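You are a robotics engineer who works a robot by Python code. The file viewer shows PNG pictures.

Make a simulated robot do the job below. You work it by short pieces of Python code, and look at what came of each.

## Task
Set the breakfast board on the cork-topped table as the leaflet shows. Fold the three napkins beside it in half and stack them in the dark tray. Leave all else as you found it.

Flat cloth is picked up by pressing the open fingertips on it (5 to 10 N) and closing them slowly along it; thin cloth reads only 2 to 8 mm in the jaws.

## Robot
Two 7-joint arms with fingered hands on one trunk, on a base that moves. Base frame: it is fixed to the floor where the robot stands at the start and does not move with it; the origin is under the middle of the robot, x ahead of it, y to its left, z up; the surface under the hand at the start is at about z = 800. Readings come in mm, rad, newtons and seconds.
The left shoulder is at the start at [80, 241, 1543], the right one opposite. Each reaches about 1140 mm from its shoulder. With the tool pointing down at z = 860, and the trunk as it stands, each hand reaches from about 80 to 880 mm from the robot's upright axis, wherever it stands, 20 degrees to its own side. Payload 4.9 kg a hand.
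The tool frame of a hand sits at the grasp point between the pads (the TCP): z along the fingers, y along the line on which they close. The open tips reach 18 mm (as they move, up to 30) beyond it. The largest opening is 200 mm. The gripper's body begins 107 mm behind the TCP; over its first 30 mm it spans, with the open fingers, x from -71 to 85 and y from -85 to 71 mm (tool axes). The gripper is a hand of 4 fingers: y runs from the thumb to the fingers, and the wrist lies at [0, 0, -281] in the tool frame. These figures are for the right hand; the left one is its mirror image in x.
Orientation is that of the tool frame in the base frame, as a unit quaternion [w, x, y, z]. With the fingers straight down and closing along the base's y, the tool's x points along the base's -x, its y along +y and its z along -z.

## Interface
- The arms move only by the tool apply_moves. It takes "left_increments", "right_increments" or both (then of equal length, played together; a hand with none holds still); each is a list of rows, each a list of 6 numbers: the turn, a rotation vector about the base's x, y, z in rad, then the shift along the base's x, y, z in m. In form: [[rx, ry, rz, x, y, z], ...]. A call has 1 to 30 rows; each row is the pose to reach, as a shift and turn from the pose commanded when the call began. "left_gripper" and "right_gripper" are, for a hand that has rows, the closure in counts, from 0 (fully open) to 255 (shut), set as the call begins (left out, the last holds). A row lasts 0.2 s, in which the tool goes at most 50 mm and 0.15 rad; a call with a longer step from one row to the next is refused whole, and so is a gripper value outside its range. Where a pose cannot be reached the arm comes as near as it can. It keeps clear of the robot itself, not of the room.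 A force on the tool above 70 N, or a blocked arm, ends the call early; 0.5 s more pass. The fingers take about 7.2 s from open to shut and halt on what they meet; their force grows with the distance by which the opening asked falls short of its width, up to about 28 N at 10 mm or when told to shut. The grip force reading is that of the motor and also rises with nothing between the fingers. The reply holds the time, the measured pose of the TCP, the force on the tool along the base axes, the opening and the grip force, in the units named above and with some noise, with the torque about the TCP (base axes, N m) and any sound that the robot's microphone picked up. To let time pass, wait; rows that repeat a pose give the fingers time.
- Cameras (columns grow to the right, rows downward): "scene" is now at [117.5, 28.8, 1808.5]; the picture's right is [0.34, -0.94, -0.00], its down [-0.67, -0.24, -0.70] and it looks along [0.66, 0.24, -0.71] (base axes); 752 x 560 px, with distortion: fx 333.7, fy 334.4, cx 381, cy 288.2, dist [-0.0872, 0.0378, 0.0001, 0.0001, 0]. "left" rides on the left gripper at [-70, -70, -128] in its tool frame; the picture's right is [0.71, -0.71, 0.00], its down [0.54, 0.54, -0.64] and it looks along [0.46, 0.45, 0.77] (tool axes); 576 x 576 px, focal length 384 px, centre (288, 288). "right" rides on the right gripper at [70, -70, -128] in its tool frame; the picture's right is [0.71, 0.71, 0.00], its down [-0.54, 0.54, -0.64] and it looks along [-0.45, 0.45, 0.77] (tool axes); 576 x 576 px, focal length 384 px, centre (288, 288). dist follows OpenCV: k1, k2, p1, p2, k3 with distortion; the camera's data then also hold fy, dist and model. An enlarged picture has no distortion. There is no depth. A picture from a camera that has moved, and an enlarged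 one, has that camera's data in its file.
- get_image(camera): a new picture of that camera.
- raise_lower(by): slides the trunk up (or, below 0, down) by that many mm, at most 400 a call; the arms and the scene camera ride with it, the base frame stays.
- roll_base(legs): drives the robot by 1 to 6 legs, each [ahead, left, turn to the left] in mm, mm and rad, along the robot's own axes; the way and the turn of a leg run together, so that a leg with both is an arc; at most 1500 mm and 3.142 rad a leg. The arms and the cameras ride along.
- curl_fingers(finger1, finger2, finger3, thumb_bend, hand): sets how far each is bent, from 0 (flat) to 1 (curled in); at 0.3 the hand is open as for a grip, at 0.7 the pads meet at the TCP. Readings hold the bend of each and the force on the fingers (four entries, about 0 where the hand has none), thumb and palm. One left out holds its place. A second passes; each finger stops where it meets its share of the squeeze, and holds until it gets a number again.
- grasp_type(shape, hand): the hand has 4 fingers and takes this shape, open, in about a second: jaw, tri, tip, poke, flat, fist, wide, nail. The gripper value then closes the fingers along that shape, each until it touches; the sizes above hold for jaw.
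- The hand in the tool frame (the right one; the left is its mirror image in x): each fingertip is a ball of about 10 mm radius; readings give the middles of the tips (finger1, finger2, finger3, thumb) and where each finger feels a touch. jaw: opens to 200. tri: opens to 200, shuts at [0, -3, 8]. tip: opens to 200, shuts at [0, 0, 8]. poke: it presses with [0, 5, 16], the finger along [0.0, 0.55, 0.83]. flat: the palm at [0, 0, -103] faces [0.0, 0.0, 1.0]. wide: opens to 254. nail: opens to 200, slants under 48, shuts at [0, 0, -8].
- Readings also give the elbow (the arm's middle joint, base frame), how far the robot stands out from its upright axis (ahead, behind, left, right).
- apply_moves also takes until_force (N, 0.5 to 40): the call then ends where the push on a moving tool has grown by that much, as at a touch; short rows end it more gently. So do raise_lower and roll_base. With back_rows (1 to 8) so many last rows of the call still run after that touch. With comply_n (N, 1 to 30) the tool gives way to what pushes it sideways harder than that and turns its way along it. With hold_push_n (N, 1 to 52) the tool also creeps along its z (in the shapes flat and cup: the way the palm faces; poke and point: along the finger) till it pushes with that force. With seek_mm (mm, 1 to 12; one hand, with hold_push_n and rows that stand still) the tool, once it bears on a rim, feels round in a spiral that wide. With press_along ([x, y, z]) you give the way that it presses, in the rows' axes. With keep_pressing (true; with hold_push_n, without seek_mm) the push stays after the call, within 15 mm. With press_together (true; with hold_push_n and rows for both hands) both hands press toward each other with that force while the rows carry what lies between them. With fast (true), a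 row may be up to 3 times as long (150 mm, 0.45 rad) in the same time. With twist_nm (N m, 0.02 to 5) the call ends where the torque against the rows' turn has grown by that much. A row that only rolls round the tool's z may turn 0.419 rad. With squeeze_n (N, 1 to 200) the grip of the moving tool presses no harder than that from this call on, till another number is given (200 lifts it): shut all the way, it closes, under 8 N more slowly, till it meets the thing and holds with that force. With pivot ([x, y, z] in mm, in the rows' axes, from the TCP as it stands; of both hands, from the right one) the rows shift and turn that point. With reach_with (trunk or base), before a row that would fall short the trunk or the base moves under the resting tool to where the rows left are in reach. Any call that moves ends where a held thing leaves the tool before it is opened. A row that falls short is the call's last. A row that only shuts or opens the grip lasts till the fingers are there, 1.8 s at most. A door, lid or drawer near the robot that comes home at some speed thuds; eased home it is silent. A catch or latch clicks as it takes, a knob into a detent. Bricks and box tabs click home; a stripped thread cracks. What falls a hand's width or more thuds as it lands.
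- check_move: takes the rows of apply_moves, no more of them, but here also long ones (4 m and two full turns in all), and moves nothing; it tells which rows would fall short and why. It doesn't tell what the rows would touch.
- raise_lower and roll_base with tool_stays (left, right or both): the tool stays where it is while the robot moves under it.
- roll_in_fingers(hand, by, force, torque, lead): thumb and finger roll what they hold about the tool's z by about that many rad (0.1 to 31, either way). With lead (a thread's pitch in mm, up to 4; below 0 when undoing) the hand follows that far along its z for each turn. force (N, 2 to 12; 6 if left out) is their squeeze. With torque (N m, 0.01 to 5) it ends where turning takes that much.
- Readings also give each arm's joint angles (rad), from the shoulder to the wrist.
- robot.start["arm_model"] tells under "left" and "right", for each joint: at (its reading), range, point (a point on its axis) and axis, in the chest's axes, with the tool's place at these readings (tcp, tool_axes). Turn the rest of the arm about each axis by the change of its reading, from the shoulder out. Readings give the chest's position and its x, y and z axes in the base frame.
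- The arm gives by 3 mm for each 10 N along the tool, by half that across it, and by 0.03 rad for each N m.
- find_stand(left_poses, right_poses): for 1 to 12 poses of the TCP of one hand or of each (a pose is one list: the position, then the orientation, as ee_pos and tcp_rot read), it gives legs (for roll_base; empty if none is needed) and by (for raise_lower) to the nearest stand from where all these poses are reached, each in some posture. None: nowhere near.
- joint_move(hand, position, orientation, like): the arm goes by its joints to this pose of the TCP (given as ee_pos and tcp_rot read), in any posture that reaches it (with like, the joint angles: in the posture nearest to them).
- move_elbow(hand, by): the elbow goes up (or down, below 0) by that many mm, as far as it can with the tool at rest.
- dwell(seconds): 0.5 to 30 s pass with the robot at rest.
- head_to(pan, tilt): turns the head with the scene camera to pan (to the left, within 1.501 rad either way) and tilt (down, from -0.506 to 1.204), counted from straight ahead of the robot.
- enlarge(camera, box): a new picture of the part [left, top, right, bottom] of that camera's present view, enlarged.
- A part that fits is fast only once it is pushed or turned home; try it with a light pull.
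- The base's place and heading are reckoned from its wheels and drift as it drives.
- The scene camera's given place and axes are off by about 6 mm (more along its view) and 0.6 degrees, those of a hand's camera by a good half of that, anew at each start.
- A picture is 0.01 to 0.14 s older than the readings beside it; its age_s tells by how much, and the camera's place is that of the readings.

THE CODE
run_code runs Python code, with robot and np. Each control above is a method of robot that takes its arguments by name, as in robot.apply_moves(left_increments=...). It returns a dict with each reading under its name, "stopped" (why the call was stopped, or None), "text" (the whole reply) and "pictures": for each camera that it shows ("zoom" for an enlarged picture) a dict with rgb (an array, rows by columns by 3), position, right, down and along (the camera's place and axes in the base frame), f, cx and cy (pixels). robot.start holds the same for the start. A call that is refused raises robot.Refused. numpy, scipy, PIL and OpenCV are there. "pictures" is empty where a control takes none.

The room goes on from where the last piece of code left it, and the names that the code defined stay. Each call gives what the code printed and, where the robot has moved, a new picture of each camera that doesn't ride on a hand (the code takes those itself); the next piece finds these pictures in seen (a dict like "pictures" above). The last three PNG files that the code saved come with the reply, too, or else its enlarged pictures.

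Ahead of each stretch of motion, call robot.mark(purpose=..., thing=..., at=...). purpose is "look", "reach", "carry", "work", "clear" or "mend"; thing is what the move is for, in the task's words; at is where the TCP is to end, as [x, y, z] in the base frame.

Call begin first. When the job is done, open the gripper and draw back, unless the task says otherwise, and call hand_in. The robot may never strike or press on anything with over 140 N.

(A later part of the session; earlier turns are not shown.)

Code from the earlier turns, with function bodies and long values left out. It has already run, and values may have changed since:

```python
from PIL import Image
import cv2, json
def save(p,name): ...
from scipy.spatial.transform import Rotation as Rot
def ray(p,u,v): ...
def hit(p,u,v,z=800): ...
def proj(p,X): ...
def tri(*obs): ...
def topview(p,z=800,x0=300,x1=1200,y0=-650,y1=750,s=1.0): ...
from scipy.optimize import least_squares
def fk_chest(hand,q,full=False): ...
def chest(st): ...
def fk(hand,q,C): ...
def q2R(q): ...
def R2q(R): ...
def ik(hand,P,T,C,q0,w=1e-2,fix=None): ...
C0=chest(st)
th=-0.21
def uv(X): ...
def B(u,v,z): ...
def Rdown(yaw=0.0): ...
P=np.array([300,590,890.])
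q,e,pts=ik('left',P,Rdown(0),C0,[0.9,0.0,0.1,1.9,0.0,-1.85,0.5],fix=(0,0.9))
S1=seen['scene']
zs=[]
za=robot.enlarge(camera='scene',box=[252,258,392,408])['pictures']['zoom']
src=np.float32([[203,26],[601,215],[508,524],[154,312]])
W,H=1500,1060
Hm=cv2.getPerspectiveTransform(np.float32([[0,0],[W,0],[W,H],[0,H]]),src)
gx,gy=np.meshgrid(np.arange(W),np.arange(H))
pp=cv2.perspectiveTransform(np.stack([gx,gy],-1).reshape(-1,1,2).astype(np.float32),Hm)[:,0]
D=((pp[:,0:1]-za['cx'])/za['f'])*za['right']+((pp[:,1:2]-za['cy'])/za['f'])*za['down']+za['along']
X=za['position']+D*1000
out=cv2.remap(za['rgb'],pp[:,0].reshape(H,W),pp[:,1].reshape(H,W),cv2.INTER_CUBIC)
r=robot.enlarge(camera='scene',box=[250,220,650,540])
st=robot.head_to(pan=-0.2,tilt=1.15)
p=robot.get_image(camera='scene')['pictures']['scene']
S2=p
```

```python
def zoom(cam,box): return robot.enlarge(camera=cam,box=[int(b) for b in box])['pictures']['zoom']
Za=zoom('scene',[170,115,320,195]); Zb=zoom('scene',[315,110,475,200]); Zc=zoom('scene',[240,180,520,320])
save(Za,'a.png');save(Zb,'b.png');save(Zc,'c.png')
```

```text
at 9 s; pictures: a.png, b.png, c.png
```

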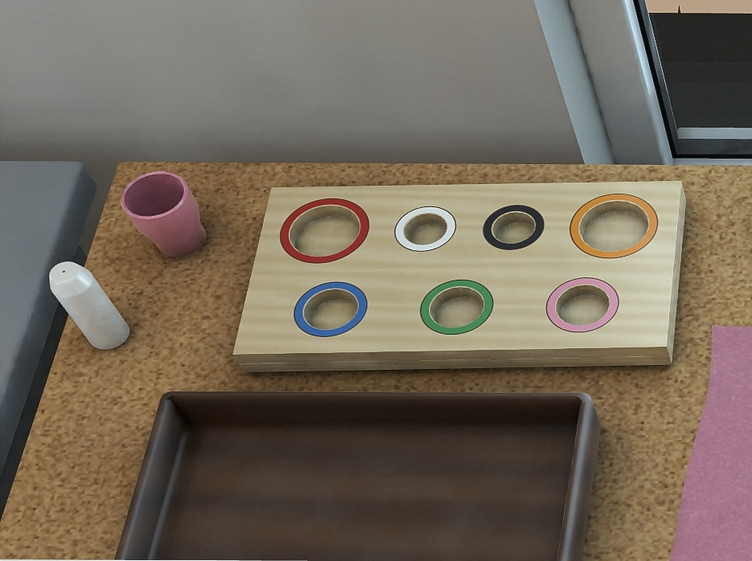

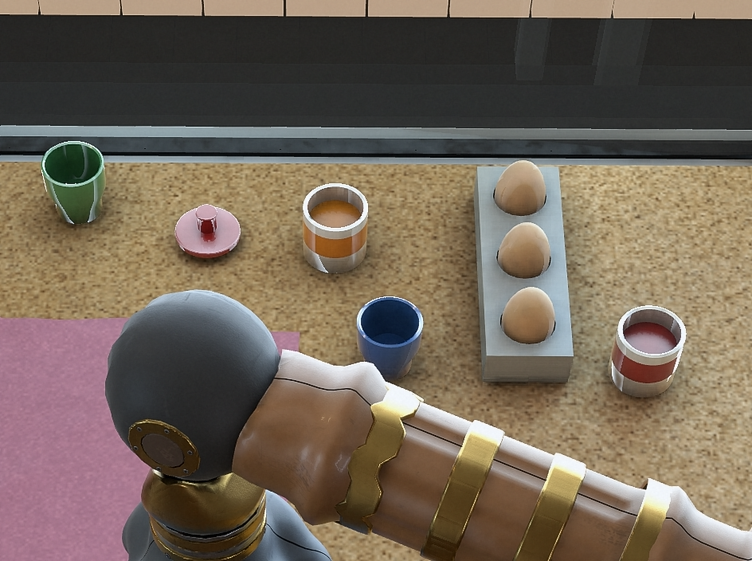

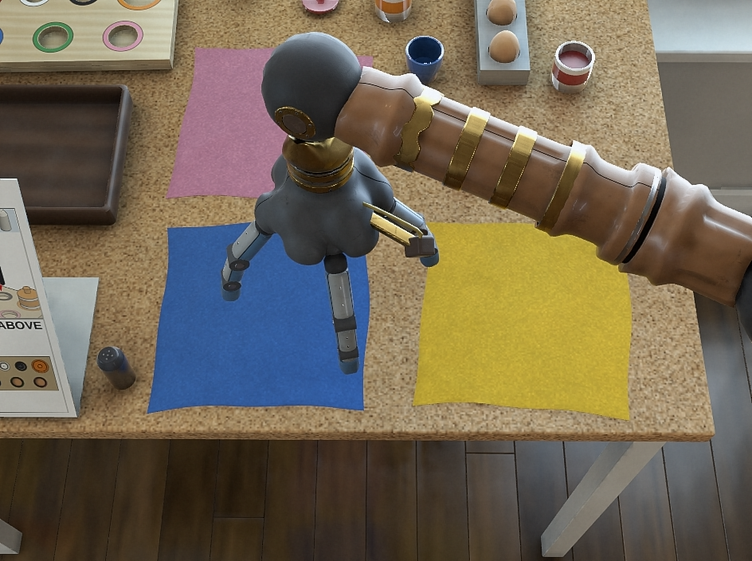

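```python
def height(p,top,bot,z0=800):
    b=hit(p,*bot,z0); best=min(np.arange(z0,z0+300,0.5),key=lambda z:np.linalg.norm((hit(p,*top,z)-b)[:2])); return best,uv(b)
print('board',height(Za,(668,347),(672,364)))
print('holder',height(Zb,(573,356),(568,381)))
def circ(p,l,r,z): 
    a=hit(p,*l,z);b=hit(p,*r,z);return uv((a+b)/2),round(np.linalg.norm(a-b),1)
zb=820
for n,(l,r) in dict(red=((290,232),(360,229)),white=((404,229),(447,228)),black=((492,228),(535,227)),orange=((580,227),(648,226)),blue=((304,310),(358,308)),green=((431,307),(483,306)),pink=((556,305),(609,304))).items(): print(n,circ(Za,l,r,zb))
for c in [(233,354),(272,187),(682,181),(668,347)]: print(uv(hit(Za,*c,zb)))
print('salt',height(Za,(64,271),(108,333)),circ(Za,(87,334),(130,330),800))
print('pinkcup',height(Za,(155,194),(182,238)),circ(Za,(121,196),(189,192),850))
print('green',height(Zb,(72,163),(79,208)),circ(Zb,(42,163),(104,163),850))
print('lid',height(Zb,(206,212),(208,238)),circ(Zb,(175,230),(241,230),808),circ(Zb,(196,212),(217,212),825))
print('orange',height(Zb,(335,207),(335,249)),circ(Zb,(303,207),(368,207),845))
print('red',height(Zb,(651,331),(644,370)),circ(Zb,(617,331),(686,331),845))
print('blue',circ(Zb,(357,321),(423,321),850))
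for l,r in [((495,187),(546,187)),((499,249),(550,249)),((502,315),(555,315))]: print('egg',circ(Zb,l,r,835))
print('pepper',height(Zc,(110,354),(121,377)),circ(Zc,(107,377),(135,377),800))
for c in [(148,412),(168,227),(363,410),(414,403),(628,421),(432,223),(167,197),(196,48),(372,57),(715,432),(0,432),(80,416),(98,278)]: print(c,uv(hit(Zc,*c)))
```

```text
board (np.float64(818.5), array([1029.99,  315.87,  800.  ]))
holder (np.float64(828.0), array([1005.62, -199.06,  800.  ]))
red (array([1152.3 ,  612.45,  820.  ]), np.float64(57.5))
white (array([1155.35,  529.48,  820.  ]), np.float64(35.5))
black (array([1157.18,  456.58,  820.  ]), np.float64(35.6))
orange (array([1159.11,  373.22,  820.  ]), np.float64(56.4))
blue (array([1066.14,  590.98,  820.  ]), np.float64(43.3))
green (array([1069.78,  489.68,  820.  ]), np.float64(41.9))
pink (array([1072.88,  388.51,  820.  ]), np.float64(42.8))
[1018.04  659.83  820.  ]
[1201.7   666.72  820.  ]
[1212.04  322.    820.  ]
[1028.57  314.64  820.  ]
salt (np.float64(864.0), array([1058.62,  780.34,  800.  ])) (array([1059.7 ,  780.18,  800.  ]), np.float64(34.4))
pinkcup (np.float64(844.5), array([1164.48,  744.08,  800.  ])) (array([1158.44,  739.77,  850.  ]), np.float64(54.5))
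green (np.float64(846.5), array([1198.2 ,  220.09,  800.  ])) (array([1194.43,  218.09,  850.  ]), np.float64(52.7))
lid (np.float64(827.5), array([1163.47,  105.17,  800.  ])) (array([1164.18,  104.72,  808.  ]), np.float64(57.2)) (array([1166.5 ,  105.07,  825.  ]), np.float64(18.0))
orange (np.float64(844.5), array([1151.58,   -5.58,  800.  ])) (array([1150.92,   -5.26,  845.  ]), np.float64(54.7))
red (np.float64(842.5), array([1018.03, -263.08,  800.  ])) (array([1016.5 , -259.93,  845.  ]), np.float64(55.6))
blue (array([1020.16,  -49.14,  850.  ]), np.float64(53.0))
egg (array([1187.19, -163.89,  835.  ]), np.float64(43.7))
egg (array([1115.48, -163.81,  835.  ]), np.float64(42.7))
egg (array([1042.56, -163.52,  835.  ]), np.float64(43.4))
pepper (np.float64(860.5), array([537.09, 328.32, 800.  ])) (array([537.09, 328.32, 800.  ]), np.float64(34.4))
(148, 412) [491.03 289.81 800.  ]
(168, 227) [756.44 293.71 800.  ]
(363, 410) [495.89  30.16 800.  ]
(414, 403) [505.6 -31.6 800. ]
(628, 421) [ 484.37 -288.96  800.  ]
(432, 223) [765.95 -57.74 800.  ]
(167, 197) [804.6  300.16 800.  ]
(196, 48) [1070.34  285.56  800.  ]
(372, 57) [1055.38   25.6   800.  ]
(715, 432) [ 471.12 -391.63  800.  ]
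(0, 432) [463.74 463.74 800.  ]
(80, 416) [485.13 371.15 800.  ]
(98, 278) [677.29 375.99 800.  ]
at 9 s; pictures: none, as the robot has not moved
```

```python
TG=dict(sred=(1152,612,840),sor=(1159,373,840),swh=(1155,529,850),sbl=(1157,457,850),sblue=(1066,591,845),sgr=(1070,490,845),spk=(1073,388,845),
 salt=(1059,780,842),pink=(1162,742,835),green=(1196,219,835),lid=(1164,105,825),orange=(1151,-5,830),red=(1017,-261,830),blue=(1022,-49,835),egg1=(1187,-164,848),egg3=(1042,-164,848))
def stanceC(bu,bv,phi,z):
    A=Rot.from_rotvec([0,0,th+phi]).as_matrix(); return B(bu,bv,z)+A@np.array([5,0,0]),A
for bu,bv,phi,z in [(245,400,0.6,1290),(245,400,0.8,1290),(245,400,0.8,1250),(245,370,0.9,1290),(245,350,0.7,1290),(225,380,0.8,1290),(265,380,0.8,1290)]:
    c,A=stanceC(bu,bv,phi,z); sh=c+A@np.array([73.7,-240.7,0])
    print((bu,bv,phi,z),uv(sh),{k:int(np.linalg.norm(B(t[0],t[1],t[2]+281)-sh)) for k,t in TG.items()})
```

```text
(245, 400, 0.6, 1290) [ 445.86  245.78 1290.  ] {'sred': 813, 'sor': 743, 'swh': 779, 'sbl': 758, 'sblue': 728, 'sgr': 689, 'spk': 663, 'salt': 830, 'pink': 888, 'green': 770, 'lid': 754, 'orange': 769, 'red': 784, 'blue': 670, 'egg1': 862, 'egg3': 741}
(245, 400, 0.8, 1290) [ 472.5   288.76 1290.  ] {'sred': 771, 'sor': 711, 'swh': 740, 'sbl': 722, 'sblue': 685, 'sgr': 651, 'spk': 630, 'salt': 783, 'pink': 843, 'green': 747, 'lid': 738, 'orange': 760, 'red': 794, 'blue': 668, 'egg1': 861, 'egg3': 745}
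(245, 400, 0.8, 1250) [ 472.5   288.76 1250.  ] {'sred': 763, 'sor': 703, 'swh': 733, 'sbl': 714, 'sblue': 677, 'sgr': 642, 'spk': 621, 'salt': 775, 'pink': 835, 'green': 739, 'lid': 729, 'orange': 752, 'red': 786, 'blue': 658, 'egg1': 854, 'egg3': 737}
(245, 370, 0.9, 1290) [ 482.47  282.03 1290.  ] {'sred': 765, 'sor': 703, 'swh': 733, 'sbl': 714, 'sblue': 680, 'sgr': 644, 'spk': 621, 'salt': 779, 'pink': 838, 'green': 737, 'lid': 727, 'orange': 749, 'red': 782, 'blue': 656, 'egg1': 849, 'egg3': 733}
(245, 350, 0.7, 1290) [ 460.26  216.6  1290.  ] {'sred': 814, 'sor': 735, 'swh': 778, 'sbl': 754, 'sblue': 730, 'sgr': 688, 'spk': 657, 'salt': 838, 'pink': 893, 'green': 756, 'lid': 735, 'orange': 747, 'red': 755, 'blue': 645, 'egg1': 836, 'egg3': 713}
(225, 380, 0.8, 1290) [ 452.5   268.76 1290.  ] {'sred': 797, 'sor': 733, 'swh': 765, 'sbl': 746, 'sblue': 712, 'sgr': 676, 'spk': 652, 'salt': 810, 'pink': 870, 'green': 765, 'lid': 752, 'orange': 771, 'red': 794, 'blue': 674, 'egg1': 867, 'egg3': 748}
(265, 380, 0.8, 1290) [ 492.5   268.76 1290.  ] {'sred': 762, 'sor': 695, 'swh': 729, 'sbl': 708, 'sblue': 677, 'sgr': 639, 'spk': 614, 'salt': 781, 'pink': 838, 'green': 726, 'lid': 715, 'orange': 735, 'red': 766, 'blue': 641, 'egg1': 833, 'egg3': 717}
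at 9 s; pictures: none, as the robot has not moved
```

```python
def rows_to(hand,poses,stt=None):
    s=stt or st
    P0=np.array(s[hand+'_ee_pos']);R0_=q2R(s[hand+'_tcp_rot'])
    return [list(Rot.from_matrix(R@R0_.T).as_rotvec())+list((np.array(P)-P0)/1000) for P,R in poses]
for az in [0,-0.75]:
    d=np.array([np.cos(az),np.sin(az),0])
    for z in [750,900]:
        poses=[(d*r+np.array([0,0,z]),Rdown(az)) for r in range(500,100,-20)]
        print(az,z,robot.check_move(right_increments=rows_to('right',poses))['text'])
```

```text
0 750 every row is in reach
right fingertips at the last pose, as now bent (base frame): [[10.0, -1.0, 743.0], [119.0, 108.0, 743.0], [228.0, -1.0, 743.0], [119.0, -111.0, 743.0]]
0 900 every row is in reach
right fingertips at the last pose, as now bent (base frame): [[10.0, -1.0, 893.0], [119.0, 108.0, 893.0], [228.0, -1.0, 893.0], [119.0, -111.0, 893.0]]
-0.75 750 every row is in reach
right fingertips at the last pose, as now bent (base frame): [[7.0, -8.0, 743.0], [161.0, -3.0, 743.0], [166.0, -157.0, 743.0], [12.0, -163.0, 743.0]]
-0.75 900 every row is in reach
right fingertips at the last pose, as now bent (base frame): [[7.0, -8.0, 893.0], [161.0, -3.0, 893.0], [166.0, -157.0, 893.0], [12.0, -163.0, 893.0]]
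at 9 s; pictures: scene
```

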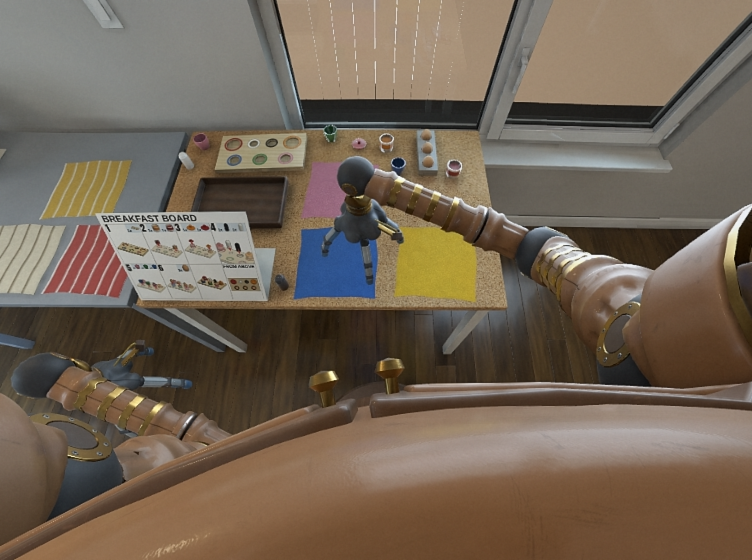

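```python
for az,z in [(0,750),(0,900),(-1.57,750),(-1.57,850)]:
    d=np.array([np.cos(az),np.sin(az),0])
    poses=[(d*r+np.array([-100*(az!=0),0,z]),Rdown(az)) for r in range(440,-140,-20)]
    print(az,z,robot.check_move(right_increments=rows_to('right',poses))['text'][:900])
```

```text
0 750 right hand would fall short: row 20, 21, 22, 23, 24, 25, 26, 27, 28, 29 (row 20: the arm would meet the robot's body; short by 9.0 mm and 0.0 rad; no clear posture reaches the last pose from here; it does with the base 200.0 mm ahead and 0.0 to the left; with reach_with the robot looks for a place from which the rows are in reach)
right fingertips at the last pose, as now bent (base frame): [[-230.0, -1.0, 743.0], [-121.0, 108.0, 743.0], [-12.0, -1.0, 743.0], [-121.0, -111.0, 743.0]]
0 900 right hand would fall short: row 20, 21, 22, 23, 24, 25, 26, 27, 28, 29 (row 20: the arm would meet the robot's body; short by 10.0 mm and 0.0 rad; no clear posture reaches the last pose from here; it does with the base 200.0 mm ahead and 0.0 to the left; with reach_with the robot looks for a place from which the rows are in reach)
right fingertips at the last pose, as now bent (base frame): [[-230.0, -1.0, 893.0], [-121.0, 108.0, 893.0], [-12.0, -1.0, 893.0], [-121.0, -111.0, 893.0]]
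-1.57 750 right hand would fall short: row 5, 6, 7, 8, 9, 10, 11, 12, 13, 14, 15, 16, 17, 18, 19, 20, 21, 22, 23, 24, 25, 26, 27, 28, 29 (row 5: the arm would meet the robot's body; short by 19.0 mm and 0.0 rad; no clear posture reaches the last pose from here; it does with the base -200.0 mm ahead and 0.0 to the left; with reach_with the robot looks for a place from which the rows are in reach)
right fingertips at the last pose, as now bent (base frame): [[-101.0, 228.0, 743.0], [8.0, 119.0, 743.0], [-101.0, 10.0, 743.0], [-211.0, 119.0, 743.0]]
-1.57 850 right hand would fall short: row 1, 2, 3, 4, 5, 6, 7, 8, 9, 10, 11, 12, 13, 14, 15, 16, 17, 18, 19, 20, 21, 22, 23, 24, 25, 26, 27, 28, 29 (row 1: the arm would meet the robot's body; short by 116.0 mm and 0.227 rad; no clear posture reaches the last pose from here; it does with the base -200.0 mm ahead and 0.0 to the left; with reach_with the robot looks for a place from which the rows are in reach)
right fingertips at the last pose, as now bent (base frame): [[-101.0, 228.0, 843.0], [8.0, 119.0, 843.0], [-101.0, 10.0, 843.0], [-211.0, 119.0, 843.0]]
at 9 s; pictures: scene
```

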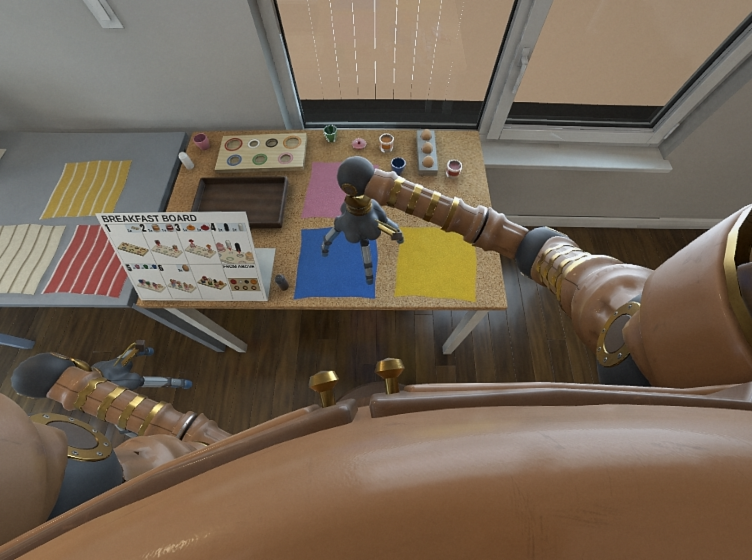

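```python
for px in [(236,352),(246,350),(444,352),(452,353)]: print(px,uv(hit(S2,*px,0)))
print([uv(hit(S1,*px,0)) for px in [(305,431),(313,427),(500,555),(289,416)]])
print('grey edge',[uv(hit(S2,*px,800)) for px in [(0,303),(125,303),(185,133)]])
bu,bv,phi=385,420,0.35
hd=th+phi; Bp=B(bu,bv,0); Ab=Rot.from_rotvec([0,0,hd]).as_matrix()
PSI=th+np.pi/4
hov=B(1151,-5,950); rel=Ab.T@(hov-Bp); print(Bp,hd,rel)
def path(P0,R0,P1,R1,via=None,step=42,rstep=0.13,ease=True,nmin=1):
    """smooth list of poses from P0 through via points to P1"""
    pts=[np.array(P0,float)]+[np.array(v,float) for v in (via or [])]+[np.array(P1,float)]
    if len(pts)>2:
        # corner cutting, keeps the ends
        for _ in range(4):
            n=[pts[0]]
            for i in range(len(pts)-1):
                a,b=pts[i],pts[i+1]
                if i>0: n.append(0.75*a+0.25*b)
                if i<len(pts)-2: n.append(0.25*a+0.75*b)
            n.append(pts[-1]); pts=n
    pts=np.array(pts); s=np.r_[0,np.cumsum(np.linalg.norm(np.diff(pts,axis=0),axis=1))]; L=s[-1]
    rv=Rot.from_matrix(R1@R0.T).as_rotvec(); a=np.linalg.norm(rv)
    n=max(nmin,int(np.ceil(max(L/step,a/rstep))))
    if ease and n>=2:
        w=np.r_[0.35,0.7,np.ones(max(n-2,0)),0.7,0.35]
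    else: w=np.ones(n)
    f=np.cumsum(w)/w.sum()
    out=[]
    for t in f:
        P=np.array([np.interp(t*L,s,pts[:,k]) for k in range(3)]) if L>1e-9 else pts[-1]
        out.append((P,Rot.from_rotvec(rv*t).as_matrix()@R0))
    return out
CMD={h:(np.array(st[h+'_ee_pos']),q2R(st[h+'_tcp_rot'])) for h in ['left','right']}
CMD['right']=(np.array(robot.start['right_ee_pos']),Rdown(0))
ps=path(*CMD['right'],rel,Rdown(PSI-hd)); print(len(ps))
print(robot.check_move(right_increments=rows_to('right',ps))['text'])
```

```text
(236, 352) [498.27 804.09  -0.  ]
(246, 350) [510.48 749.85   0.  ]
(444, 352) [ 512.16 -331.25    0.  ]
(452, 353) [ 506.77 -374.49    0.  ]
[array([480.2 , 774.55,   0.  ]), array([520.99, 752.  ,   0.  ]), array([ 508.72, -307.91,    0.  ]), array([496.27, 905.86,   0.  ])]
grey edge [array([ 467.43, 1270.76,  800.  ]), array([471.33, 851.86, 800.  ]), array([1246.26,  852.35,  800.  ])]
[464.1  330.52   0.  ] 0.13999999999999999 [ 573.83 -661.89  950.  ]
17
every row is in reach
right fingertips at the last pose, as now bent (base frame): [[474.0, -709.0, 943.0], [527.0, -564.0, 943.0], [672.0, -617.0, 943.0], [619.0, -762.0, 943.0]]
at 9 s; pictures: scene
```

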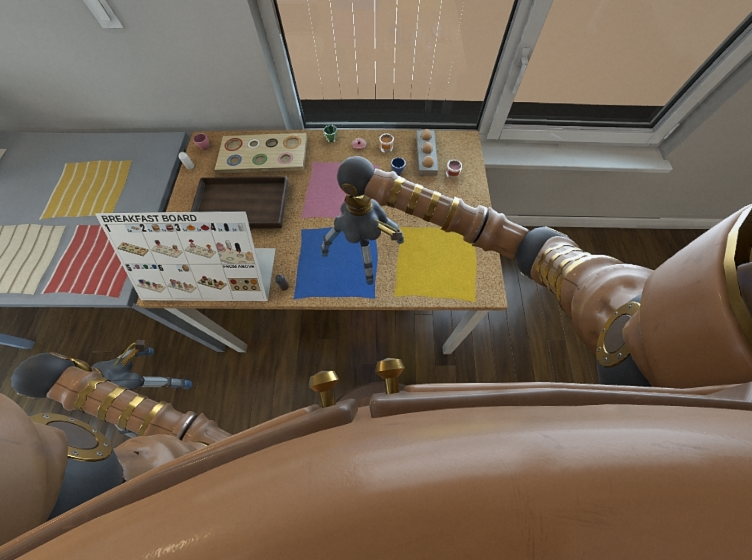

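```python
print('wall',[uv(hit(S2,*px,0)) for px in [(560,227),(680,227)]])
def brief(s,h='right'):
    print('t',s['t'],'stop',s['stopped'],'| pos',np.array(s[h+'_ee_pos']),'uv',uv(s[h+'_ee_pos']),'F',s[h+'_wrist_force'],'w',s[h+'_gripper_width'],'g',s[h+'_grasp_force'],'| elbow',uv(s[h+'_elbow']),'q',s[h+'_joint angles'],'chest z',s['chest position'][2])
def cur(h='right'): return np.array(st[h+'_ee_pos'],float),q2R(st[h+'_tcp_rot'])
def play(h,poses,grip=None,**kw):
    global st
    a={h+'_increments':[[float(x) for x in r] for r in rows_to(h,poses)]}
    if grip is not None: a[h+'_gripper']=int(grip)
    st=robot.apply_moves(**a,**kw); brief(st,h); return st
def drive_legs(Bt,hdt):
    x,y,h0=st['robot x, y, heading']; d=np.array([Bt[0]-x,Bt[1]-y]); t=hdt-h0
    a=-(h0+t/2); Rm=np.array([[np.cos(a),-np.sin(a)],[np.sin(a),np.cos(a)]]); k=1 if abs(t)<1e-6 else (t/2)/np.sin(t/2)
    l=Rm@d*k; return [[float(l[0]),float(l[1]),float(t)]]
bu,bv,phi=385,400,0.35
hd=th+phi; Bp=B(bu,bv,0); Ab=Rot.from_rotvec([0,0,hd]).as_matrix(); rel=Ab.T@(hov-Bp)
robot.mark(purpose='reach',thing='orange jar',at=hov.tolist())
play('right',path(*cur(),rel,Rdown(PSI-hd)),grip=140)
print(st['right_fingertips'])
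```

```text
wall [array([ 1333.88, -1154.3 ,     0.  ]), array([ 1353.18, -1992.24,    -0.  ])]
t 13.3 stop None | pos [ 580.  -643.8  950.9] uv [ 701.46 -508.75  950.9 ] F [1.5, 0.2, -0.6] w 90.7 g 0.0 | elbow [ 298.09 -573.46 1326.  ] q [1.438, 1.075, -1.688, 1.408, 1.091, -1.388, -1.962] chest z 1542.9
[[55.3, 0.7, 8.1], [-0.1, 54.3, 8.0], [-54.9, -0.1, 8.0], [0.4, -55.6, 7.7]]
at 13 s; pictures: scene
```

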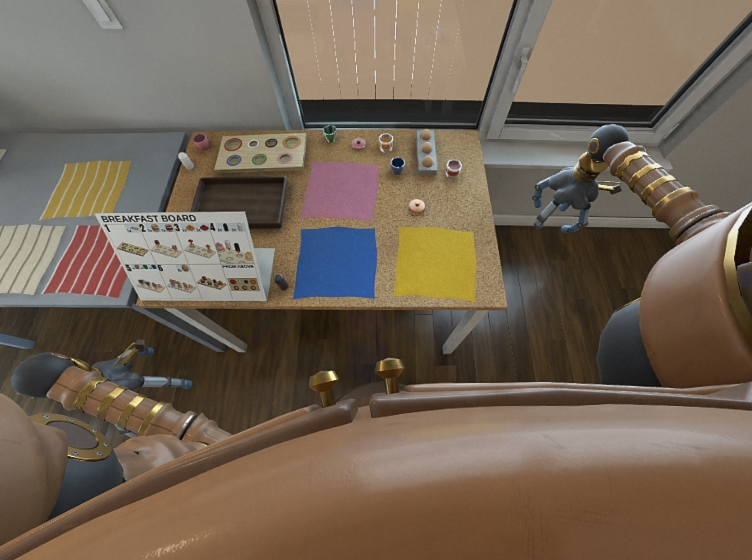

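```python
S3=seen['scene']; Z3=zoom('scene',[280,120,520,320]); save(Z3,'a.png')
print('orange lid',uv(hit(S3,417,207,808)))
legs=drive_legs(Bp,hd); print(legs)
st=robot.roll_base(legs=legs); brief(st); brief(st,'left'); print(st['robot x, y, heading'],st['stands out']); print(st['text'][:300])
def cam(h='right'): return robot.get_image(camera=h)['pictures'][h]
H1=cam(); save(H1,'b.png')
```

```text
orange lid [ 848.02 -117.51  808.  ]
[[480.37686122821236, 281.7369605377051, 0.144]]
t 17.3 stop None | pos [1122.8 -249.   950.7] uv [1150.04   -9.47  950.7 ] F [-0.8, 0.5, 1.1] w 90.7 g 0.0 | elbow [ 759.26 -127.53 1326.  ] q [1.438, 1.075, -1.688, 1.408, 1.093, -1.388, -1.963] chest z 1542.9
t 17.3 stop None | pos [683.  935.9 890.8] uv [ 472.9  1057.72  890.8 ] F [0.6, 0.4, 0.7] w 199.8 g 0.0 | elbow [ 375.29  661.77 1094.  ] q [0.808, -0.084, 0.19, 1.943, 0.017, -1.861, 0.579] chest z 1542.9
[461.4, 314.5, 0.131] [680.0, 300.0, 710.0, 760.0]
t: 17.3
left_ee_pos: [683.0, 935.9, 890.8]
left_tcp_rot: [-0.002, -0.066, 0.998, 0.0]
left_wrist_force: [0.6, 0.4, 0.7]
left_moment: [-0.09, 0.19, -0.12]
left_gripper_width: 199.8
left_grasp_force: 0.0
left_shape: jaw
left_bend: [0.3, 0.3, 0.3, 0.3]
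left_finger forces: [0.0, 0.0, 0.0, 0.0, 0.0, 0.0]
at 17 s; pictures: scene, a.png, b.png
```

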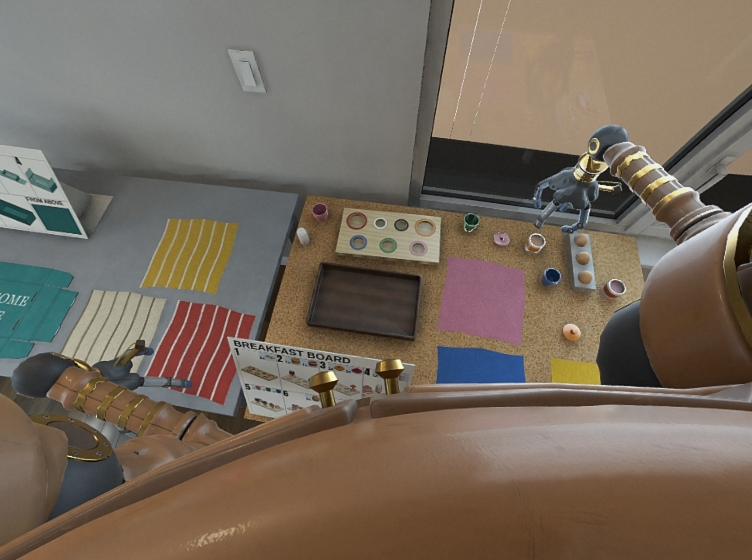

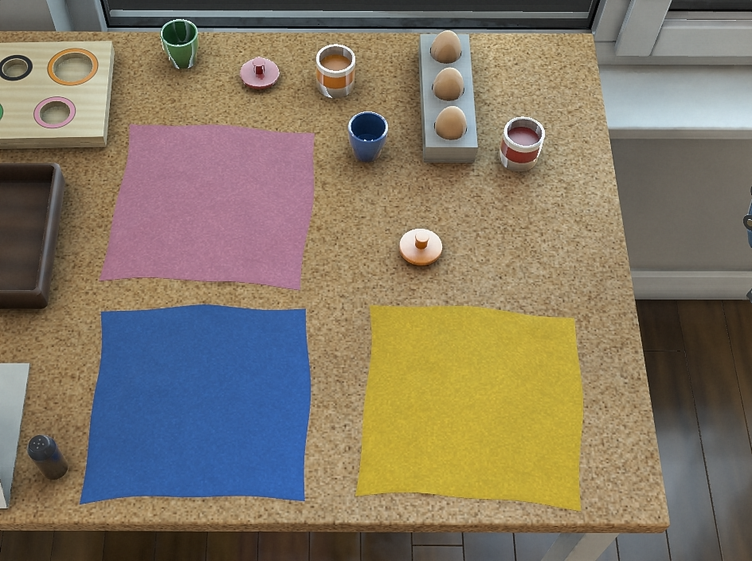

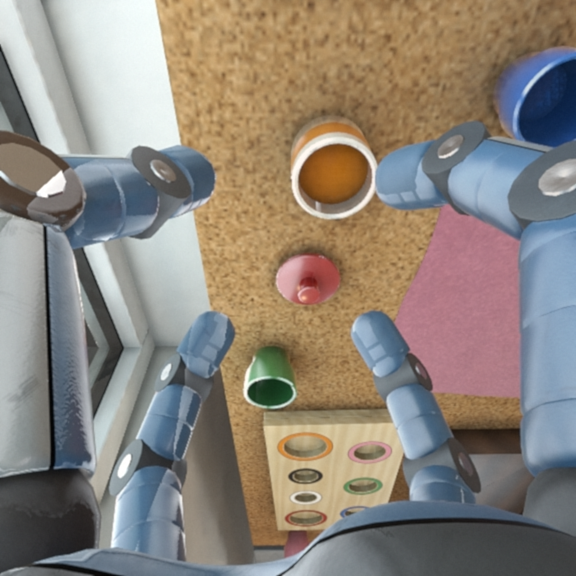

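```python
S4=seen['scene']
Za=zoom('scene',[290,190,450,290]); Zb=zoom('scene',[450,195,640,350]); H1=cam(); H1z=zoom('right',[230,100,430,430])
save(Za,'a.png');save(Zb,'b.png');save(H1z,'c.png')
print({k:v for k,v in H1.items() if k!='rgb'})
def tips(s,h='right'):
    return np.array(s[h+'_ee_pos'])+np.array(s[h+'_fingertips'])@q2R(s[h+'_tcp_rot']).T
print(proj(H1,tips(st)))
```

```text
{'position': array([1101.2, -345.9, 1078.6]), 'right': array([-0.98,  0.22, -0.  ]), 'down': array([0.16, 0.75, 0.65]), 'along': array([ 0.14,  0.63, -0.76]), 'f': 384.3, 'cx': 288.0, 'cy': 288.0, 'age_s': 0.028}
[[393.83 176.94]
 [363.91 323.17]
 [209.98 323.6 ]
 [181.97 174.76]]
at 17 s; pictures: a.png, b.png, c.png
```

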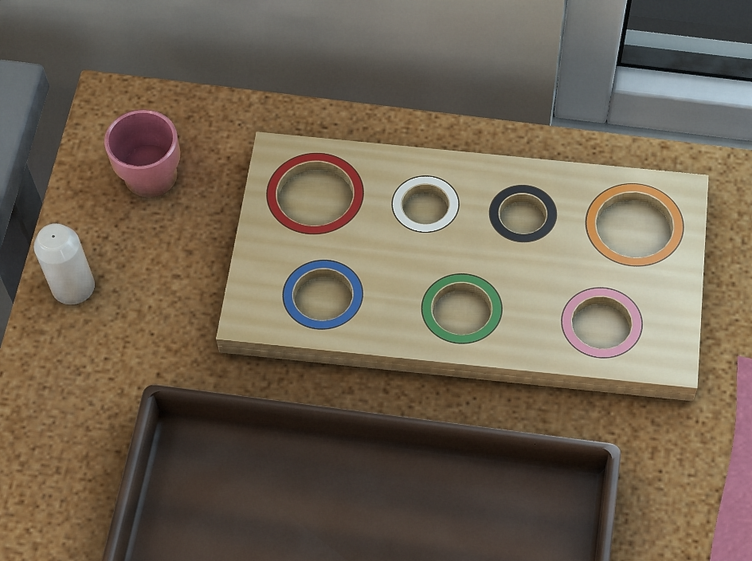

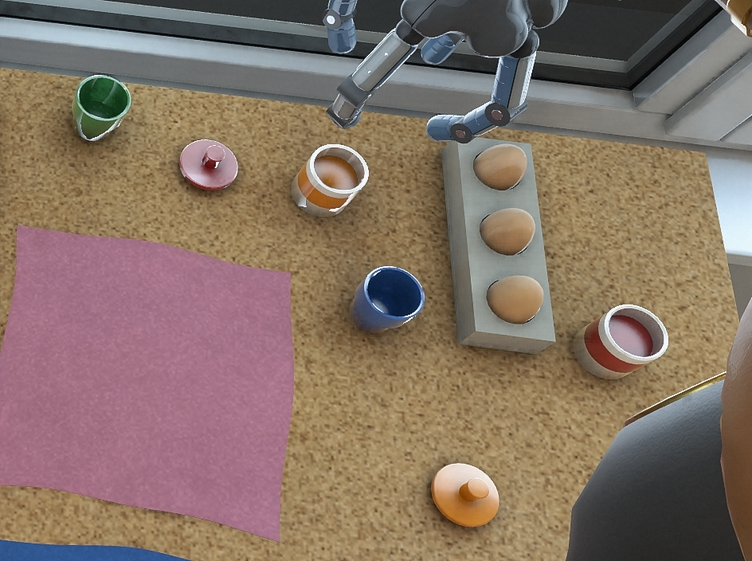

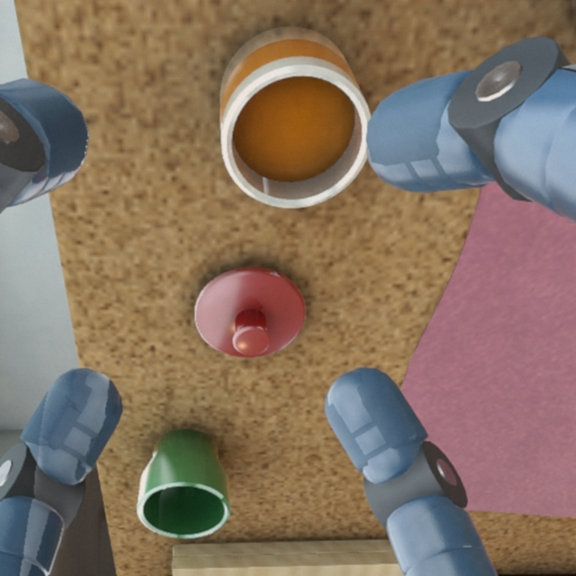

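```python
from scipy.ndimage import map_coordinates, gaussian_filter
def cpts(c,r,ang): return np.stack([c[0]+r*np.cos(ang),c[1]+r*np.sin(ang),np.full(len(ang),c[2])],1)
def snap(p,c,r,win=4,n=72,mode='edge',arc=None,sig=0.8):
    ang=np.linspace(0,2*np.pi,n,endpoint=False) if arc is None else np.linspace(arc[0],arc[1],n)
    a=proj(p,cpts(c,r,ang)); b=proj(p,cpts(c,r,ang+1e-3)); t=b-a; t/=np.linalg.norm(t,axis=1)[:,None]; nr=np.stack([t[:,1],-t[:,0]],1)
    cc=proj(p,c)[0]; nr*=np.sign(np.sum(nr*(a-cc),1))[:,None]
    im=gaussian_filter(p['rgb'].astype(float),(sig,sig,0)); s=np.arange(-win,win+.01,0.25); out=[]
    H,W=im.shape[:2]
    for ai,ni,ti in zip(a,nr,t):
        if not(win<ai[0]<W-win and win<ai[1]<H-win): continue
        pr=0
        for o in (-1,0,1):
            q=ai+ti*o+s[:,None]*ni
            pr=pr+np.stack([map_coordinates(im[...,k],[q[:,1],q[:,0]],order=1,mode='nearest') for k in range(3)],1)/3
        g=np.gradient(pr,axis=0)
        if mode=='edge': sc=np.linalg.norm(g,axis=1)
        elif mode=='dark': sc=-pr.sum(1)
        elif mode=='fall': sc=-g.sum(1)
        elif mode=='rise': sc=g.sum(1)
        else: sc=g@np.array(mode,float)
        k=np.argmax(sc)
        if 0<k<len(s)-1: out.append(ai+s[k]*ni)
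    return np.array(out)
def hitN(p,px,z):
    px=np.array(px,float)
    if 'dist' in p and p['dist'] is not None: return np.array([hit(p,u,v,z) for u,v in px])
    D=((px[:,0:1]-p['cx'])/p['f'])*p['right']+((px[:,1:2]-p['cy'])/p.get('fy',p['f']))*p['down']+p['along']
    return p['position']+D*((z-p['position'][2])/D[:,2:3])
def fitc(p,px,z,r=None):
    X=hitN(p,px,z)[:,:2]; c0=X.mean(0); r0=np.linalg.norm(X-c0,axis=1).mean()
    s=least_squares(lambda a:np.linalg.norm(X-a[:2],axis=1)-(a[2] if r is None else r),[*c0,r0],loss='cauchy',f_scale=0.3)
    return np.array([s.x[0],s.x[1],z]),(s.x[2] if r is None else r),float(np.median(abs(s.fun)))
def circle(p,px4,z,win=4,mode='edge',arc=None,it=2):
    c,r,_=fitc(p,px4,z)
    for i in range(it):
        e=snap(p,c,r,win if i==0 else max(2,win/2),mode=mode,arc=arc); c,r,res=fitc(p,e,z)
    return c,r,res,e
def overlay(p,circs=(),pts=(),name='o.png',scale=1):
    im=cv2.resize(p['rgb'],None,fx=scale,fy=scale,interpolation=cv2.INTER_CUBIC).copy()
    for c,r in circs:
        for q in proj(p,cpts(c,r,np.linspace(0,2*np.pi,48,endpoint=False))): cv2.circle(im,tuple(int(round(x)) for x in (q+.5)*scale-.5),1,(0,255,255),-1)
    for q in pts: cv2.drawMarker(im,tuple(int(round(x)) for x in (np.array(q)+.5)*scale-.5),(255,0,255),cv2.MARKER_CROSS,9,1)
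    Image.fromarray(im).save(name); return im
c1,r1,res,e1=circle(H1z,[(220,135),(371,131),(295,57),(295,208)],844); print(uv(c1),r1,res)
c2,r2,res,e2=circle(Zb,[(307,168),(368,170),(335,143),(340,195)],844,win=3); print(uv(c2),r2,res)
for z in (835,840,845,850): print(z,[ (uv(x[0]),round(x[1],2)) for x in (fitc(H1z,e1,z),fitc(Zb,e2,z))])
RINGS=dict(red=((315,193),48,40),white=((426,204),34,28),black=((523,213),34,28),orange=((635,224),49,41),blue=((323,294),40,34),green=((462,308),40,35),pink=((602,323),41,35))
SOC={};cs=[];ES4={}
for n,((x,y),a,b) in RINGS.items():
    c,r,res,e=circle(Za,[(x-a,y),(x+a,y),(x,y-b),(x,y+b)],819,win=3,mode='dark' if n not in('black',) else 'rise'); SOC[n]=(c,r); cs.append((c,r)); ES4[n]=e; print(n,uv(c),round(r,2),round(res,2))
overlay(Za,cs,name='a.png');overlay(H1z,[(c1,r1)],proj(H1z,tips(st)),name='b.png')
Ht=zoom('right',[140,120,440,420]); overlay(Ht,[],proj(Ht,tips(st)),name='c.png',scale=1.6);
```

```text
[1120.69   -4.54  844.  ] 27.378287684377668 0.14934481977536507
[1140.46  -14.79  844.  ] 27.431350345146186 0.16905384605624008
835 [(array([1119.6 ,   -0.55,  835.  ]), np.float64(28.43)), (array([1146.78,  -18.97,  835.  ]), np.float64(27.69))]
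840 [(array([1120.2 ,   -2.77,  840.  ]), np.float64(27.85)), (array([1143.27,  -16.65,  840.  ]), np.float64(27.55))]
845 [(array([1120.81,   -4.99,  845.  ]), np.float64(27.26)), (array([1139.76,  -14.33,  845.  ]), np.float64(27.4))]
850 [(array([1121.42,   -7.21,  850.  ]), np.float64(26.68)), (array([1136.25,  -12.01,  850.  ]), np.float64(27.26))]
red [1146.67  600.53  819.  ] 35.21 0.04
white [1148.79  517.55  819.  ] 25.13 0.1
black [1150.5   444.73  819.  ] 25.3 0.03
orange [1152.33  361.92  819.  ] 35.77 0.02
blue [1060.77  580.13  819.  ] 28.42 0.05
green [1063.19  478.93  819.  ] 28.45 0.04
pink [1065.56  377.94  819.  ] 28.82 0.01
at 17 s; pictures: a.png, b.png, c.png
```

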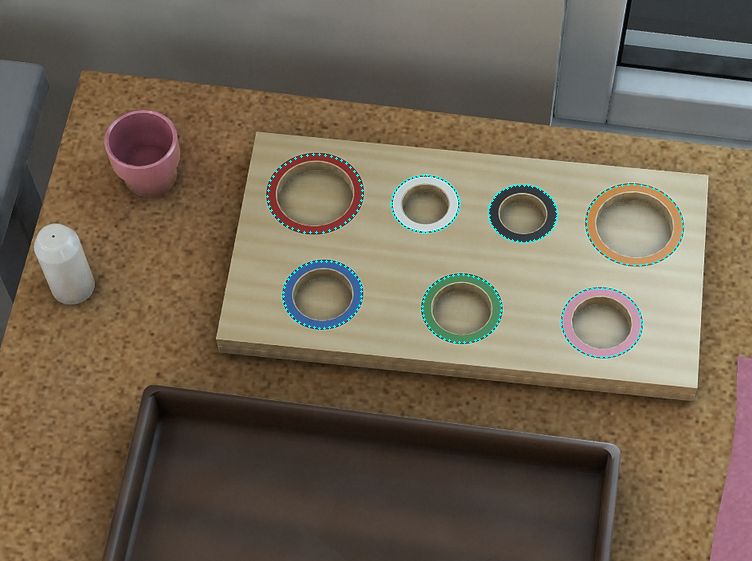

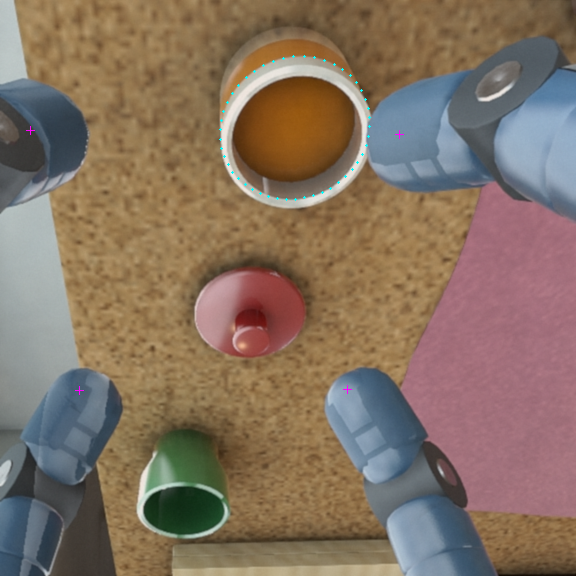

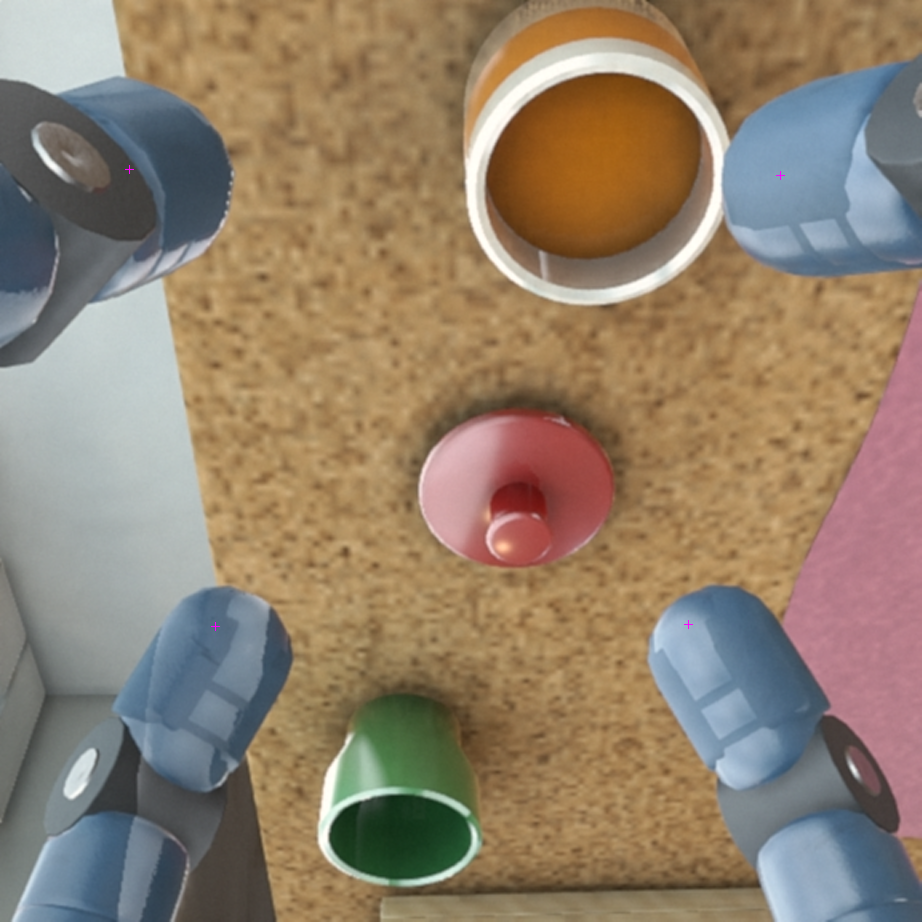

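```python
def toolcam(p,s,h='right'):
    R=q2R(s[h+'_tcp_rot']);P=np.array(s[h+'_ee_pos'])
    return R.T@(p['position']-P), R.T@np.stack([p['right'],p['down'],p['along']],1)
print(toolcam(Ht,st))
CAL={'right':np.zeros(6),'left':np.zeros(6),'scene':np.zeros(6)}
def corr(p,d):
    M=np.stack([p['right'],p['down'],p['along']],1); q=dict(p)
    q['position']=p['position']+M@d[:3]; M2=M@Rot.from_rotvec(d[3:]).as_matrix()
    q['right'],q['down'],q['along']=M2.T; return q
sil={2:[(178,602),(200,590),(225,586),(255,593),(278,615),(291,650)],1:[(648,655),(660,618),(685,594),(715,586),(745,593),(763,604)],
     3:[(200,113),(225,145),(232,185),(222,225),(195,255)],0:[(722,180),(730,140),(757,110),(735,232),(770,266)]}
TIPOBS=[]
T0=tips(st)
for k,v in sil.items():
    for q in v: TIPOBS.append((Ht,T0[k],(np.array(q)+.5)/1.6-.5))
def tipres(d,r):
    out=[]
    for p,c,q in TIPOBS:
        o,dr=ray(corr(p,d),*q); w=c-o; out.append(np.linalg.norm(w-(w@dr)*dr)-r)
    return np.array(out)
s=least_squares(lambda a:np.r_[tipres(a[:6],a[6])/0.4,a[:3]/3,a[3:6]/0.005,(a[6]-10)/0.5],np.r_[np.zeros(6),10])
print(s.x[:3],np.degrees(s.x[3:6]),s.x[6],tipres(s.x[:6],s.x[6]))
CAL['right']=s.x[:6]
p=corr(H1z,CAL['right'])
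c1,r1,res,e1=circle(p,[(220,135),(371,131),(295,66),(295,208)],844,win=3,mode='fall'); print(uv(c1),r1,res)
ci,ri,res,ei=circle(p,[(232,135),(360,131),(295,77),(295,198)],844,win=3,mode='rise'); print(uv(ci),ri,res)
overlay(p,[(c1,r1),(ci,ri)],proj(p,tips(st)),name='b.png',scale=1.6);
for z in (840,845,850): print(z,uv(fitc(p,e1,z)[0]),fitc(p,e1,z)[1])
print('bottom',uv(hit(p,292,26,800)))
```

```text
(array([  70.06,  -70.17, -128.  ]), array([[ 0.71, -0.54, -0.45],
       [ 0.71,  0.54,  0.46],
       [-0.  , -0.64,  0.76]]))
[-1.88 -1.78  7.38] [ 0.6  -0.27  0.04] 10.639285451564827 [ 0.13  0.05  0.02  0.06 -0.24 -0.1  -0.17 -0.57 -0.4  -0.24 -0.25 -0.1  -0.02  0.41  0.33  0.24 -0.02  0.3   0.8   0.49 -0.09 -0.23]
[1123.8    -3.74  844.  ] 26.928271758425893 0.07550612952863034
[1123.74   -3.73  844.  ] 23.18405490292793 0.058132698073597666
840 [1123.32   -1.96  840.  ] 27.401056453581212
845 [1123.92   -4.19  845.  ] 26.810075253018788
850 [1124.51   -6.42  850.  ] 26.21909074339624
bottom [1123.14  -30.64  800.  ]
at 17 s; pictures: b.png
```

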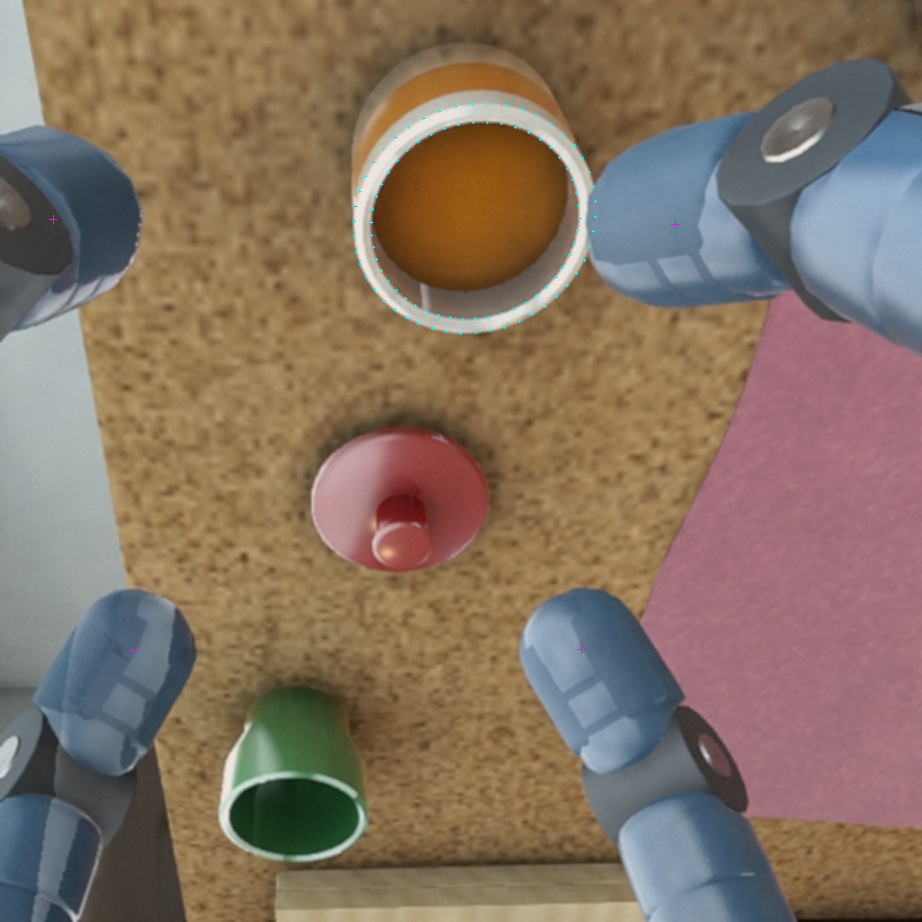

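```python
RG=Rdown(PSI)
g=B(1123.8,-3.7,839)
robot.mark(purpose='reach',thing='orange jar',at=g.tolist())
play('right',path(*cur(),g,RG,via=[g+[0,0,65]],step=30),grip=150)
H2=zoom('right',[140,120,440,420]); st2=st
p=corr(H2,CAL['right']); overlay(p,[(c1,r1),(ci,ri)],proj(p,tips(st)),name='b.png',scale=1.6);
```

```text
t 18.9 stop None | pos [1097.9 -238.5  839.5] uv [1123.5    -4.39  839.5 ] F [0.7, 0.3, 0.1] w 82.1 g 0.1 | elbow [ 747.91  -98.25 1278.  ] q [1.428, 0.956, -1.766, 1.264, 1.014, -1.237, -2.021] chest z 1542.0
at 19 s; pictures: scene, b.png
```

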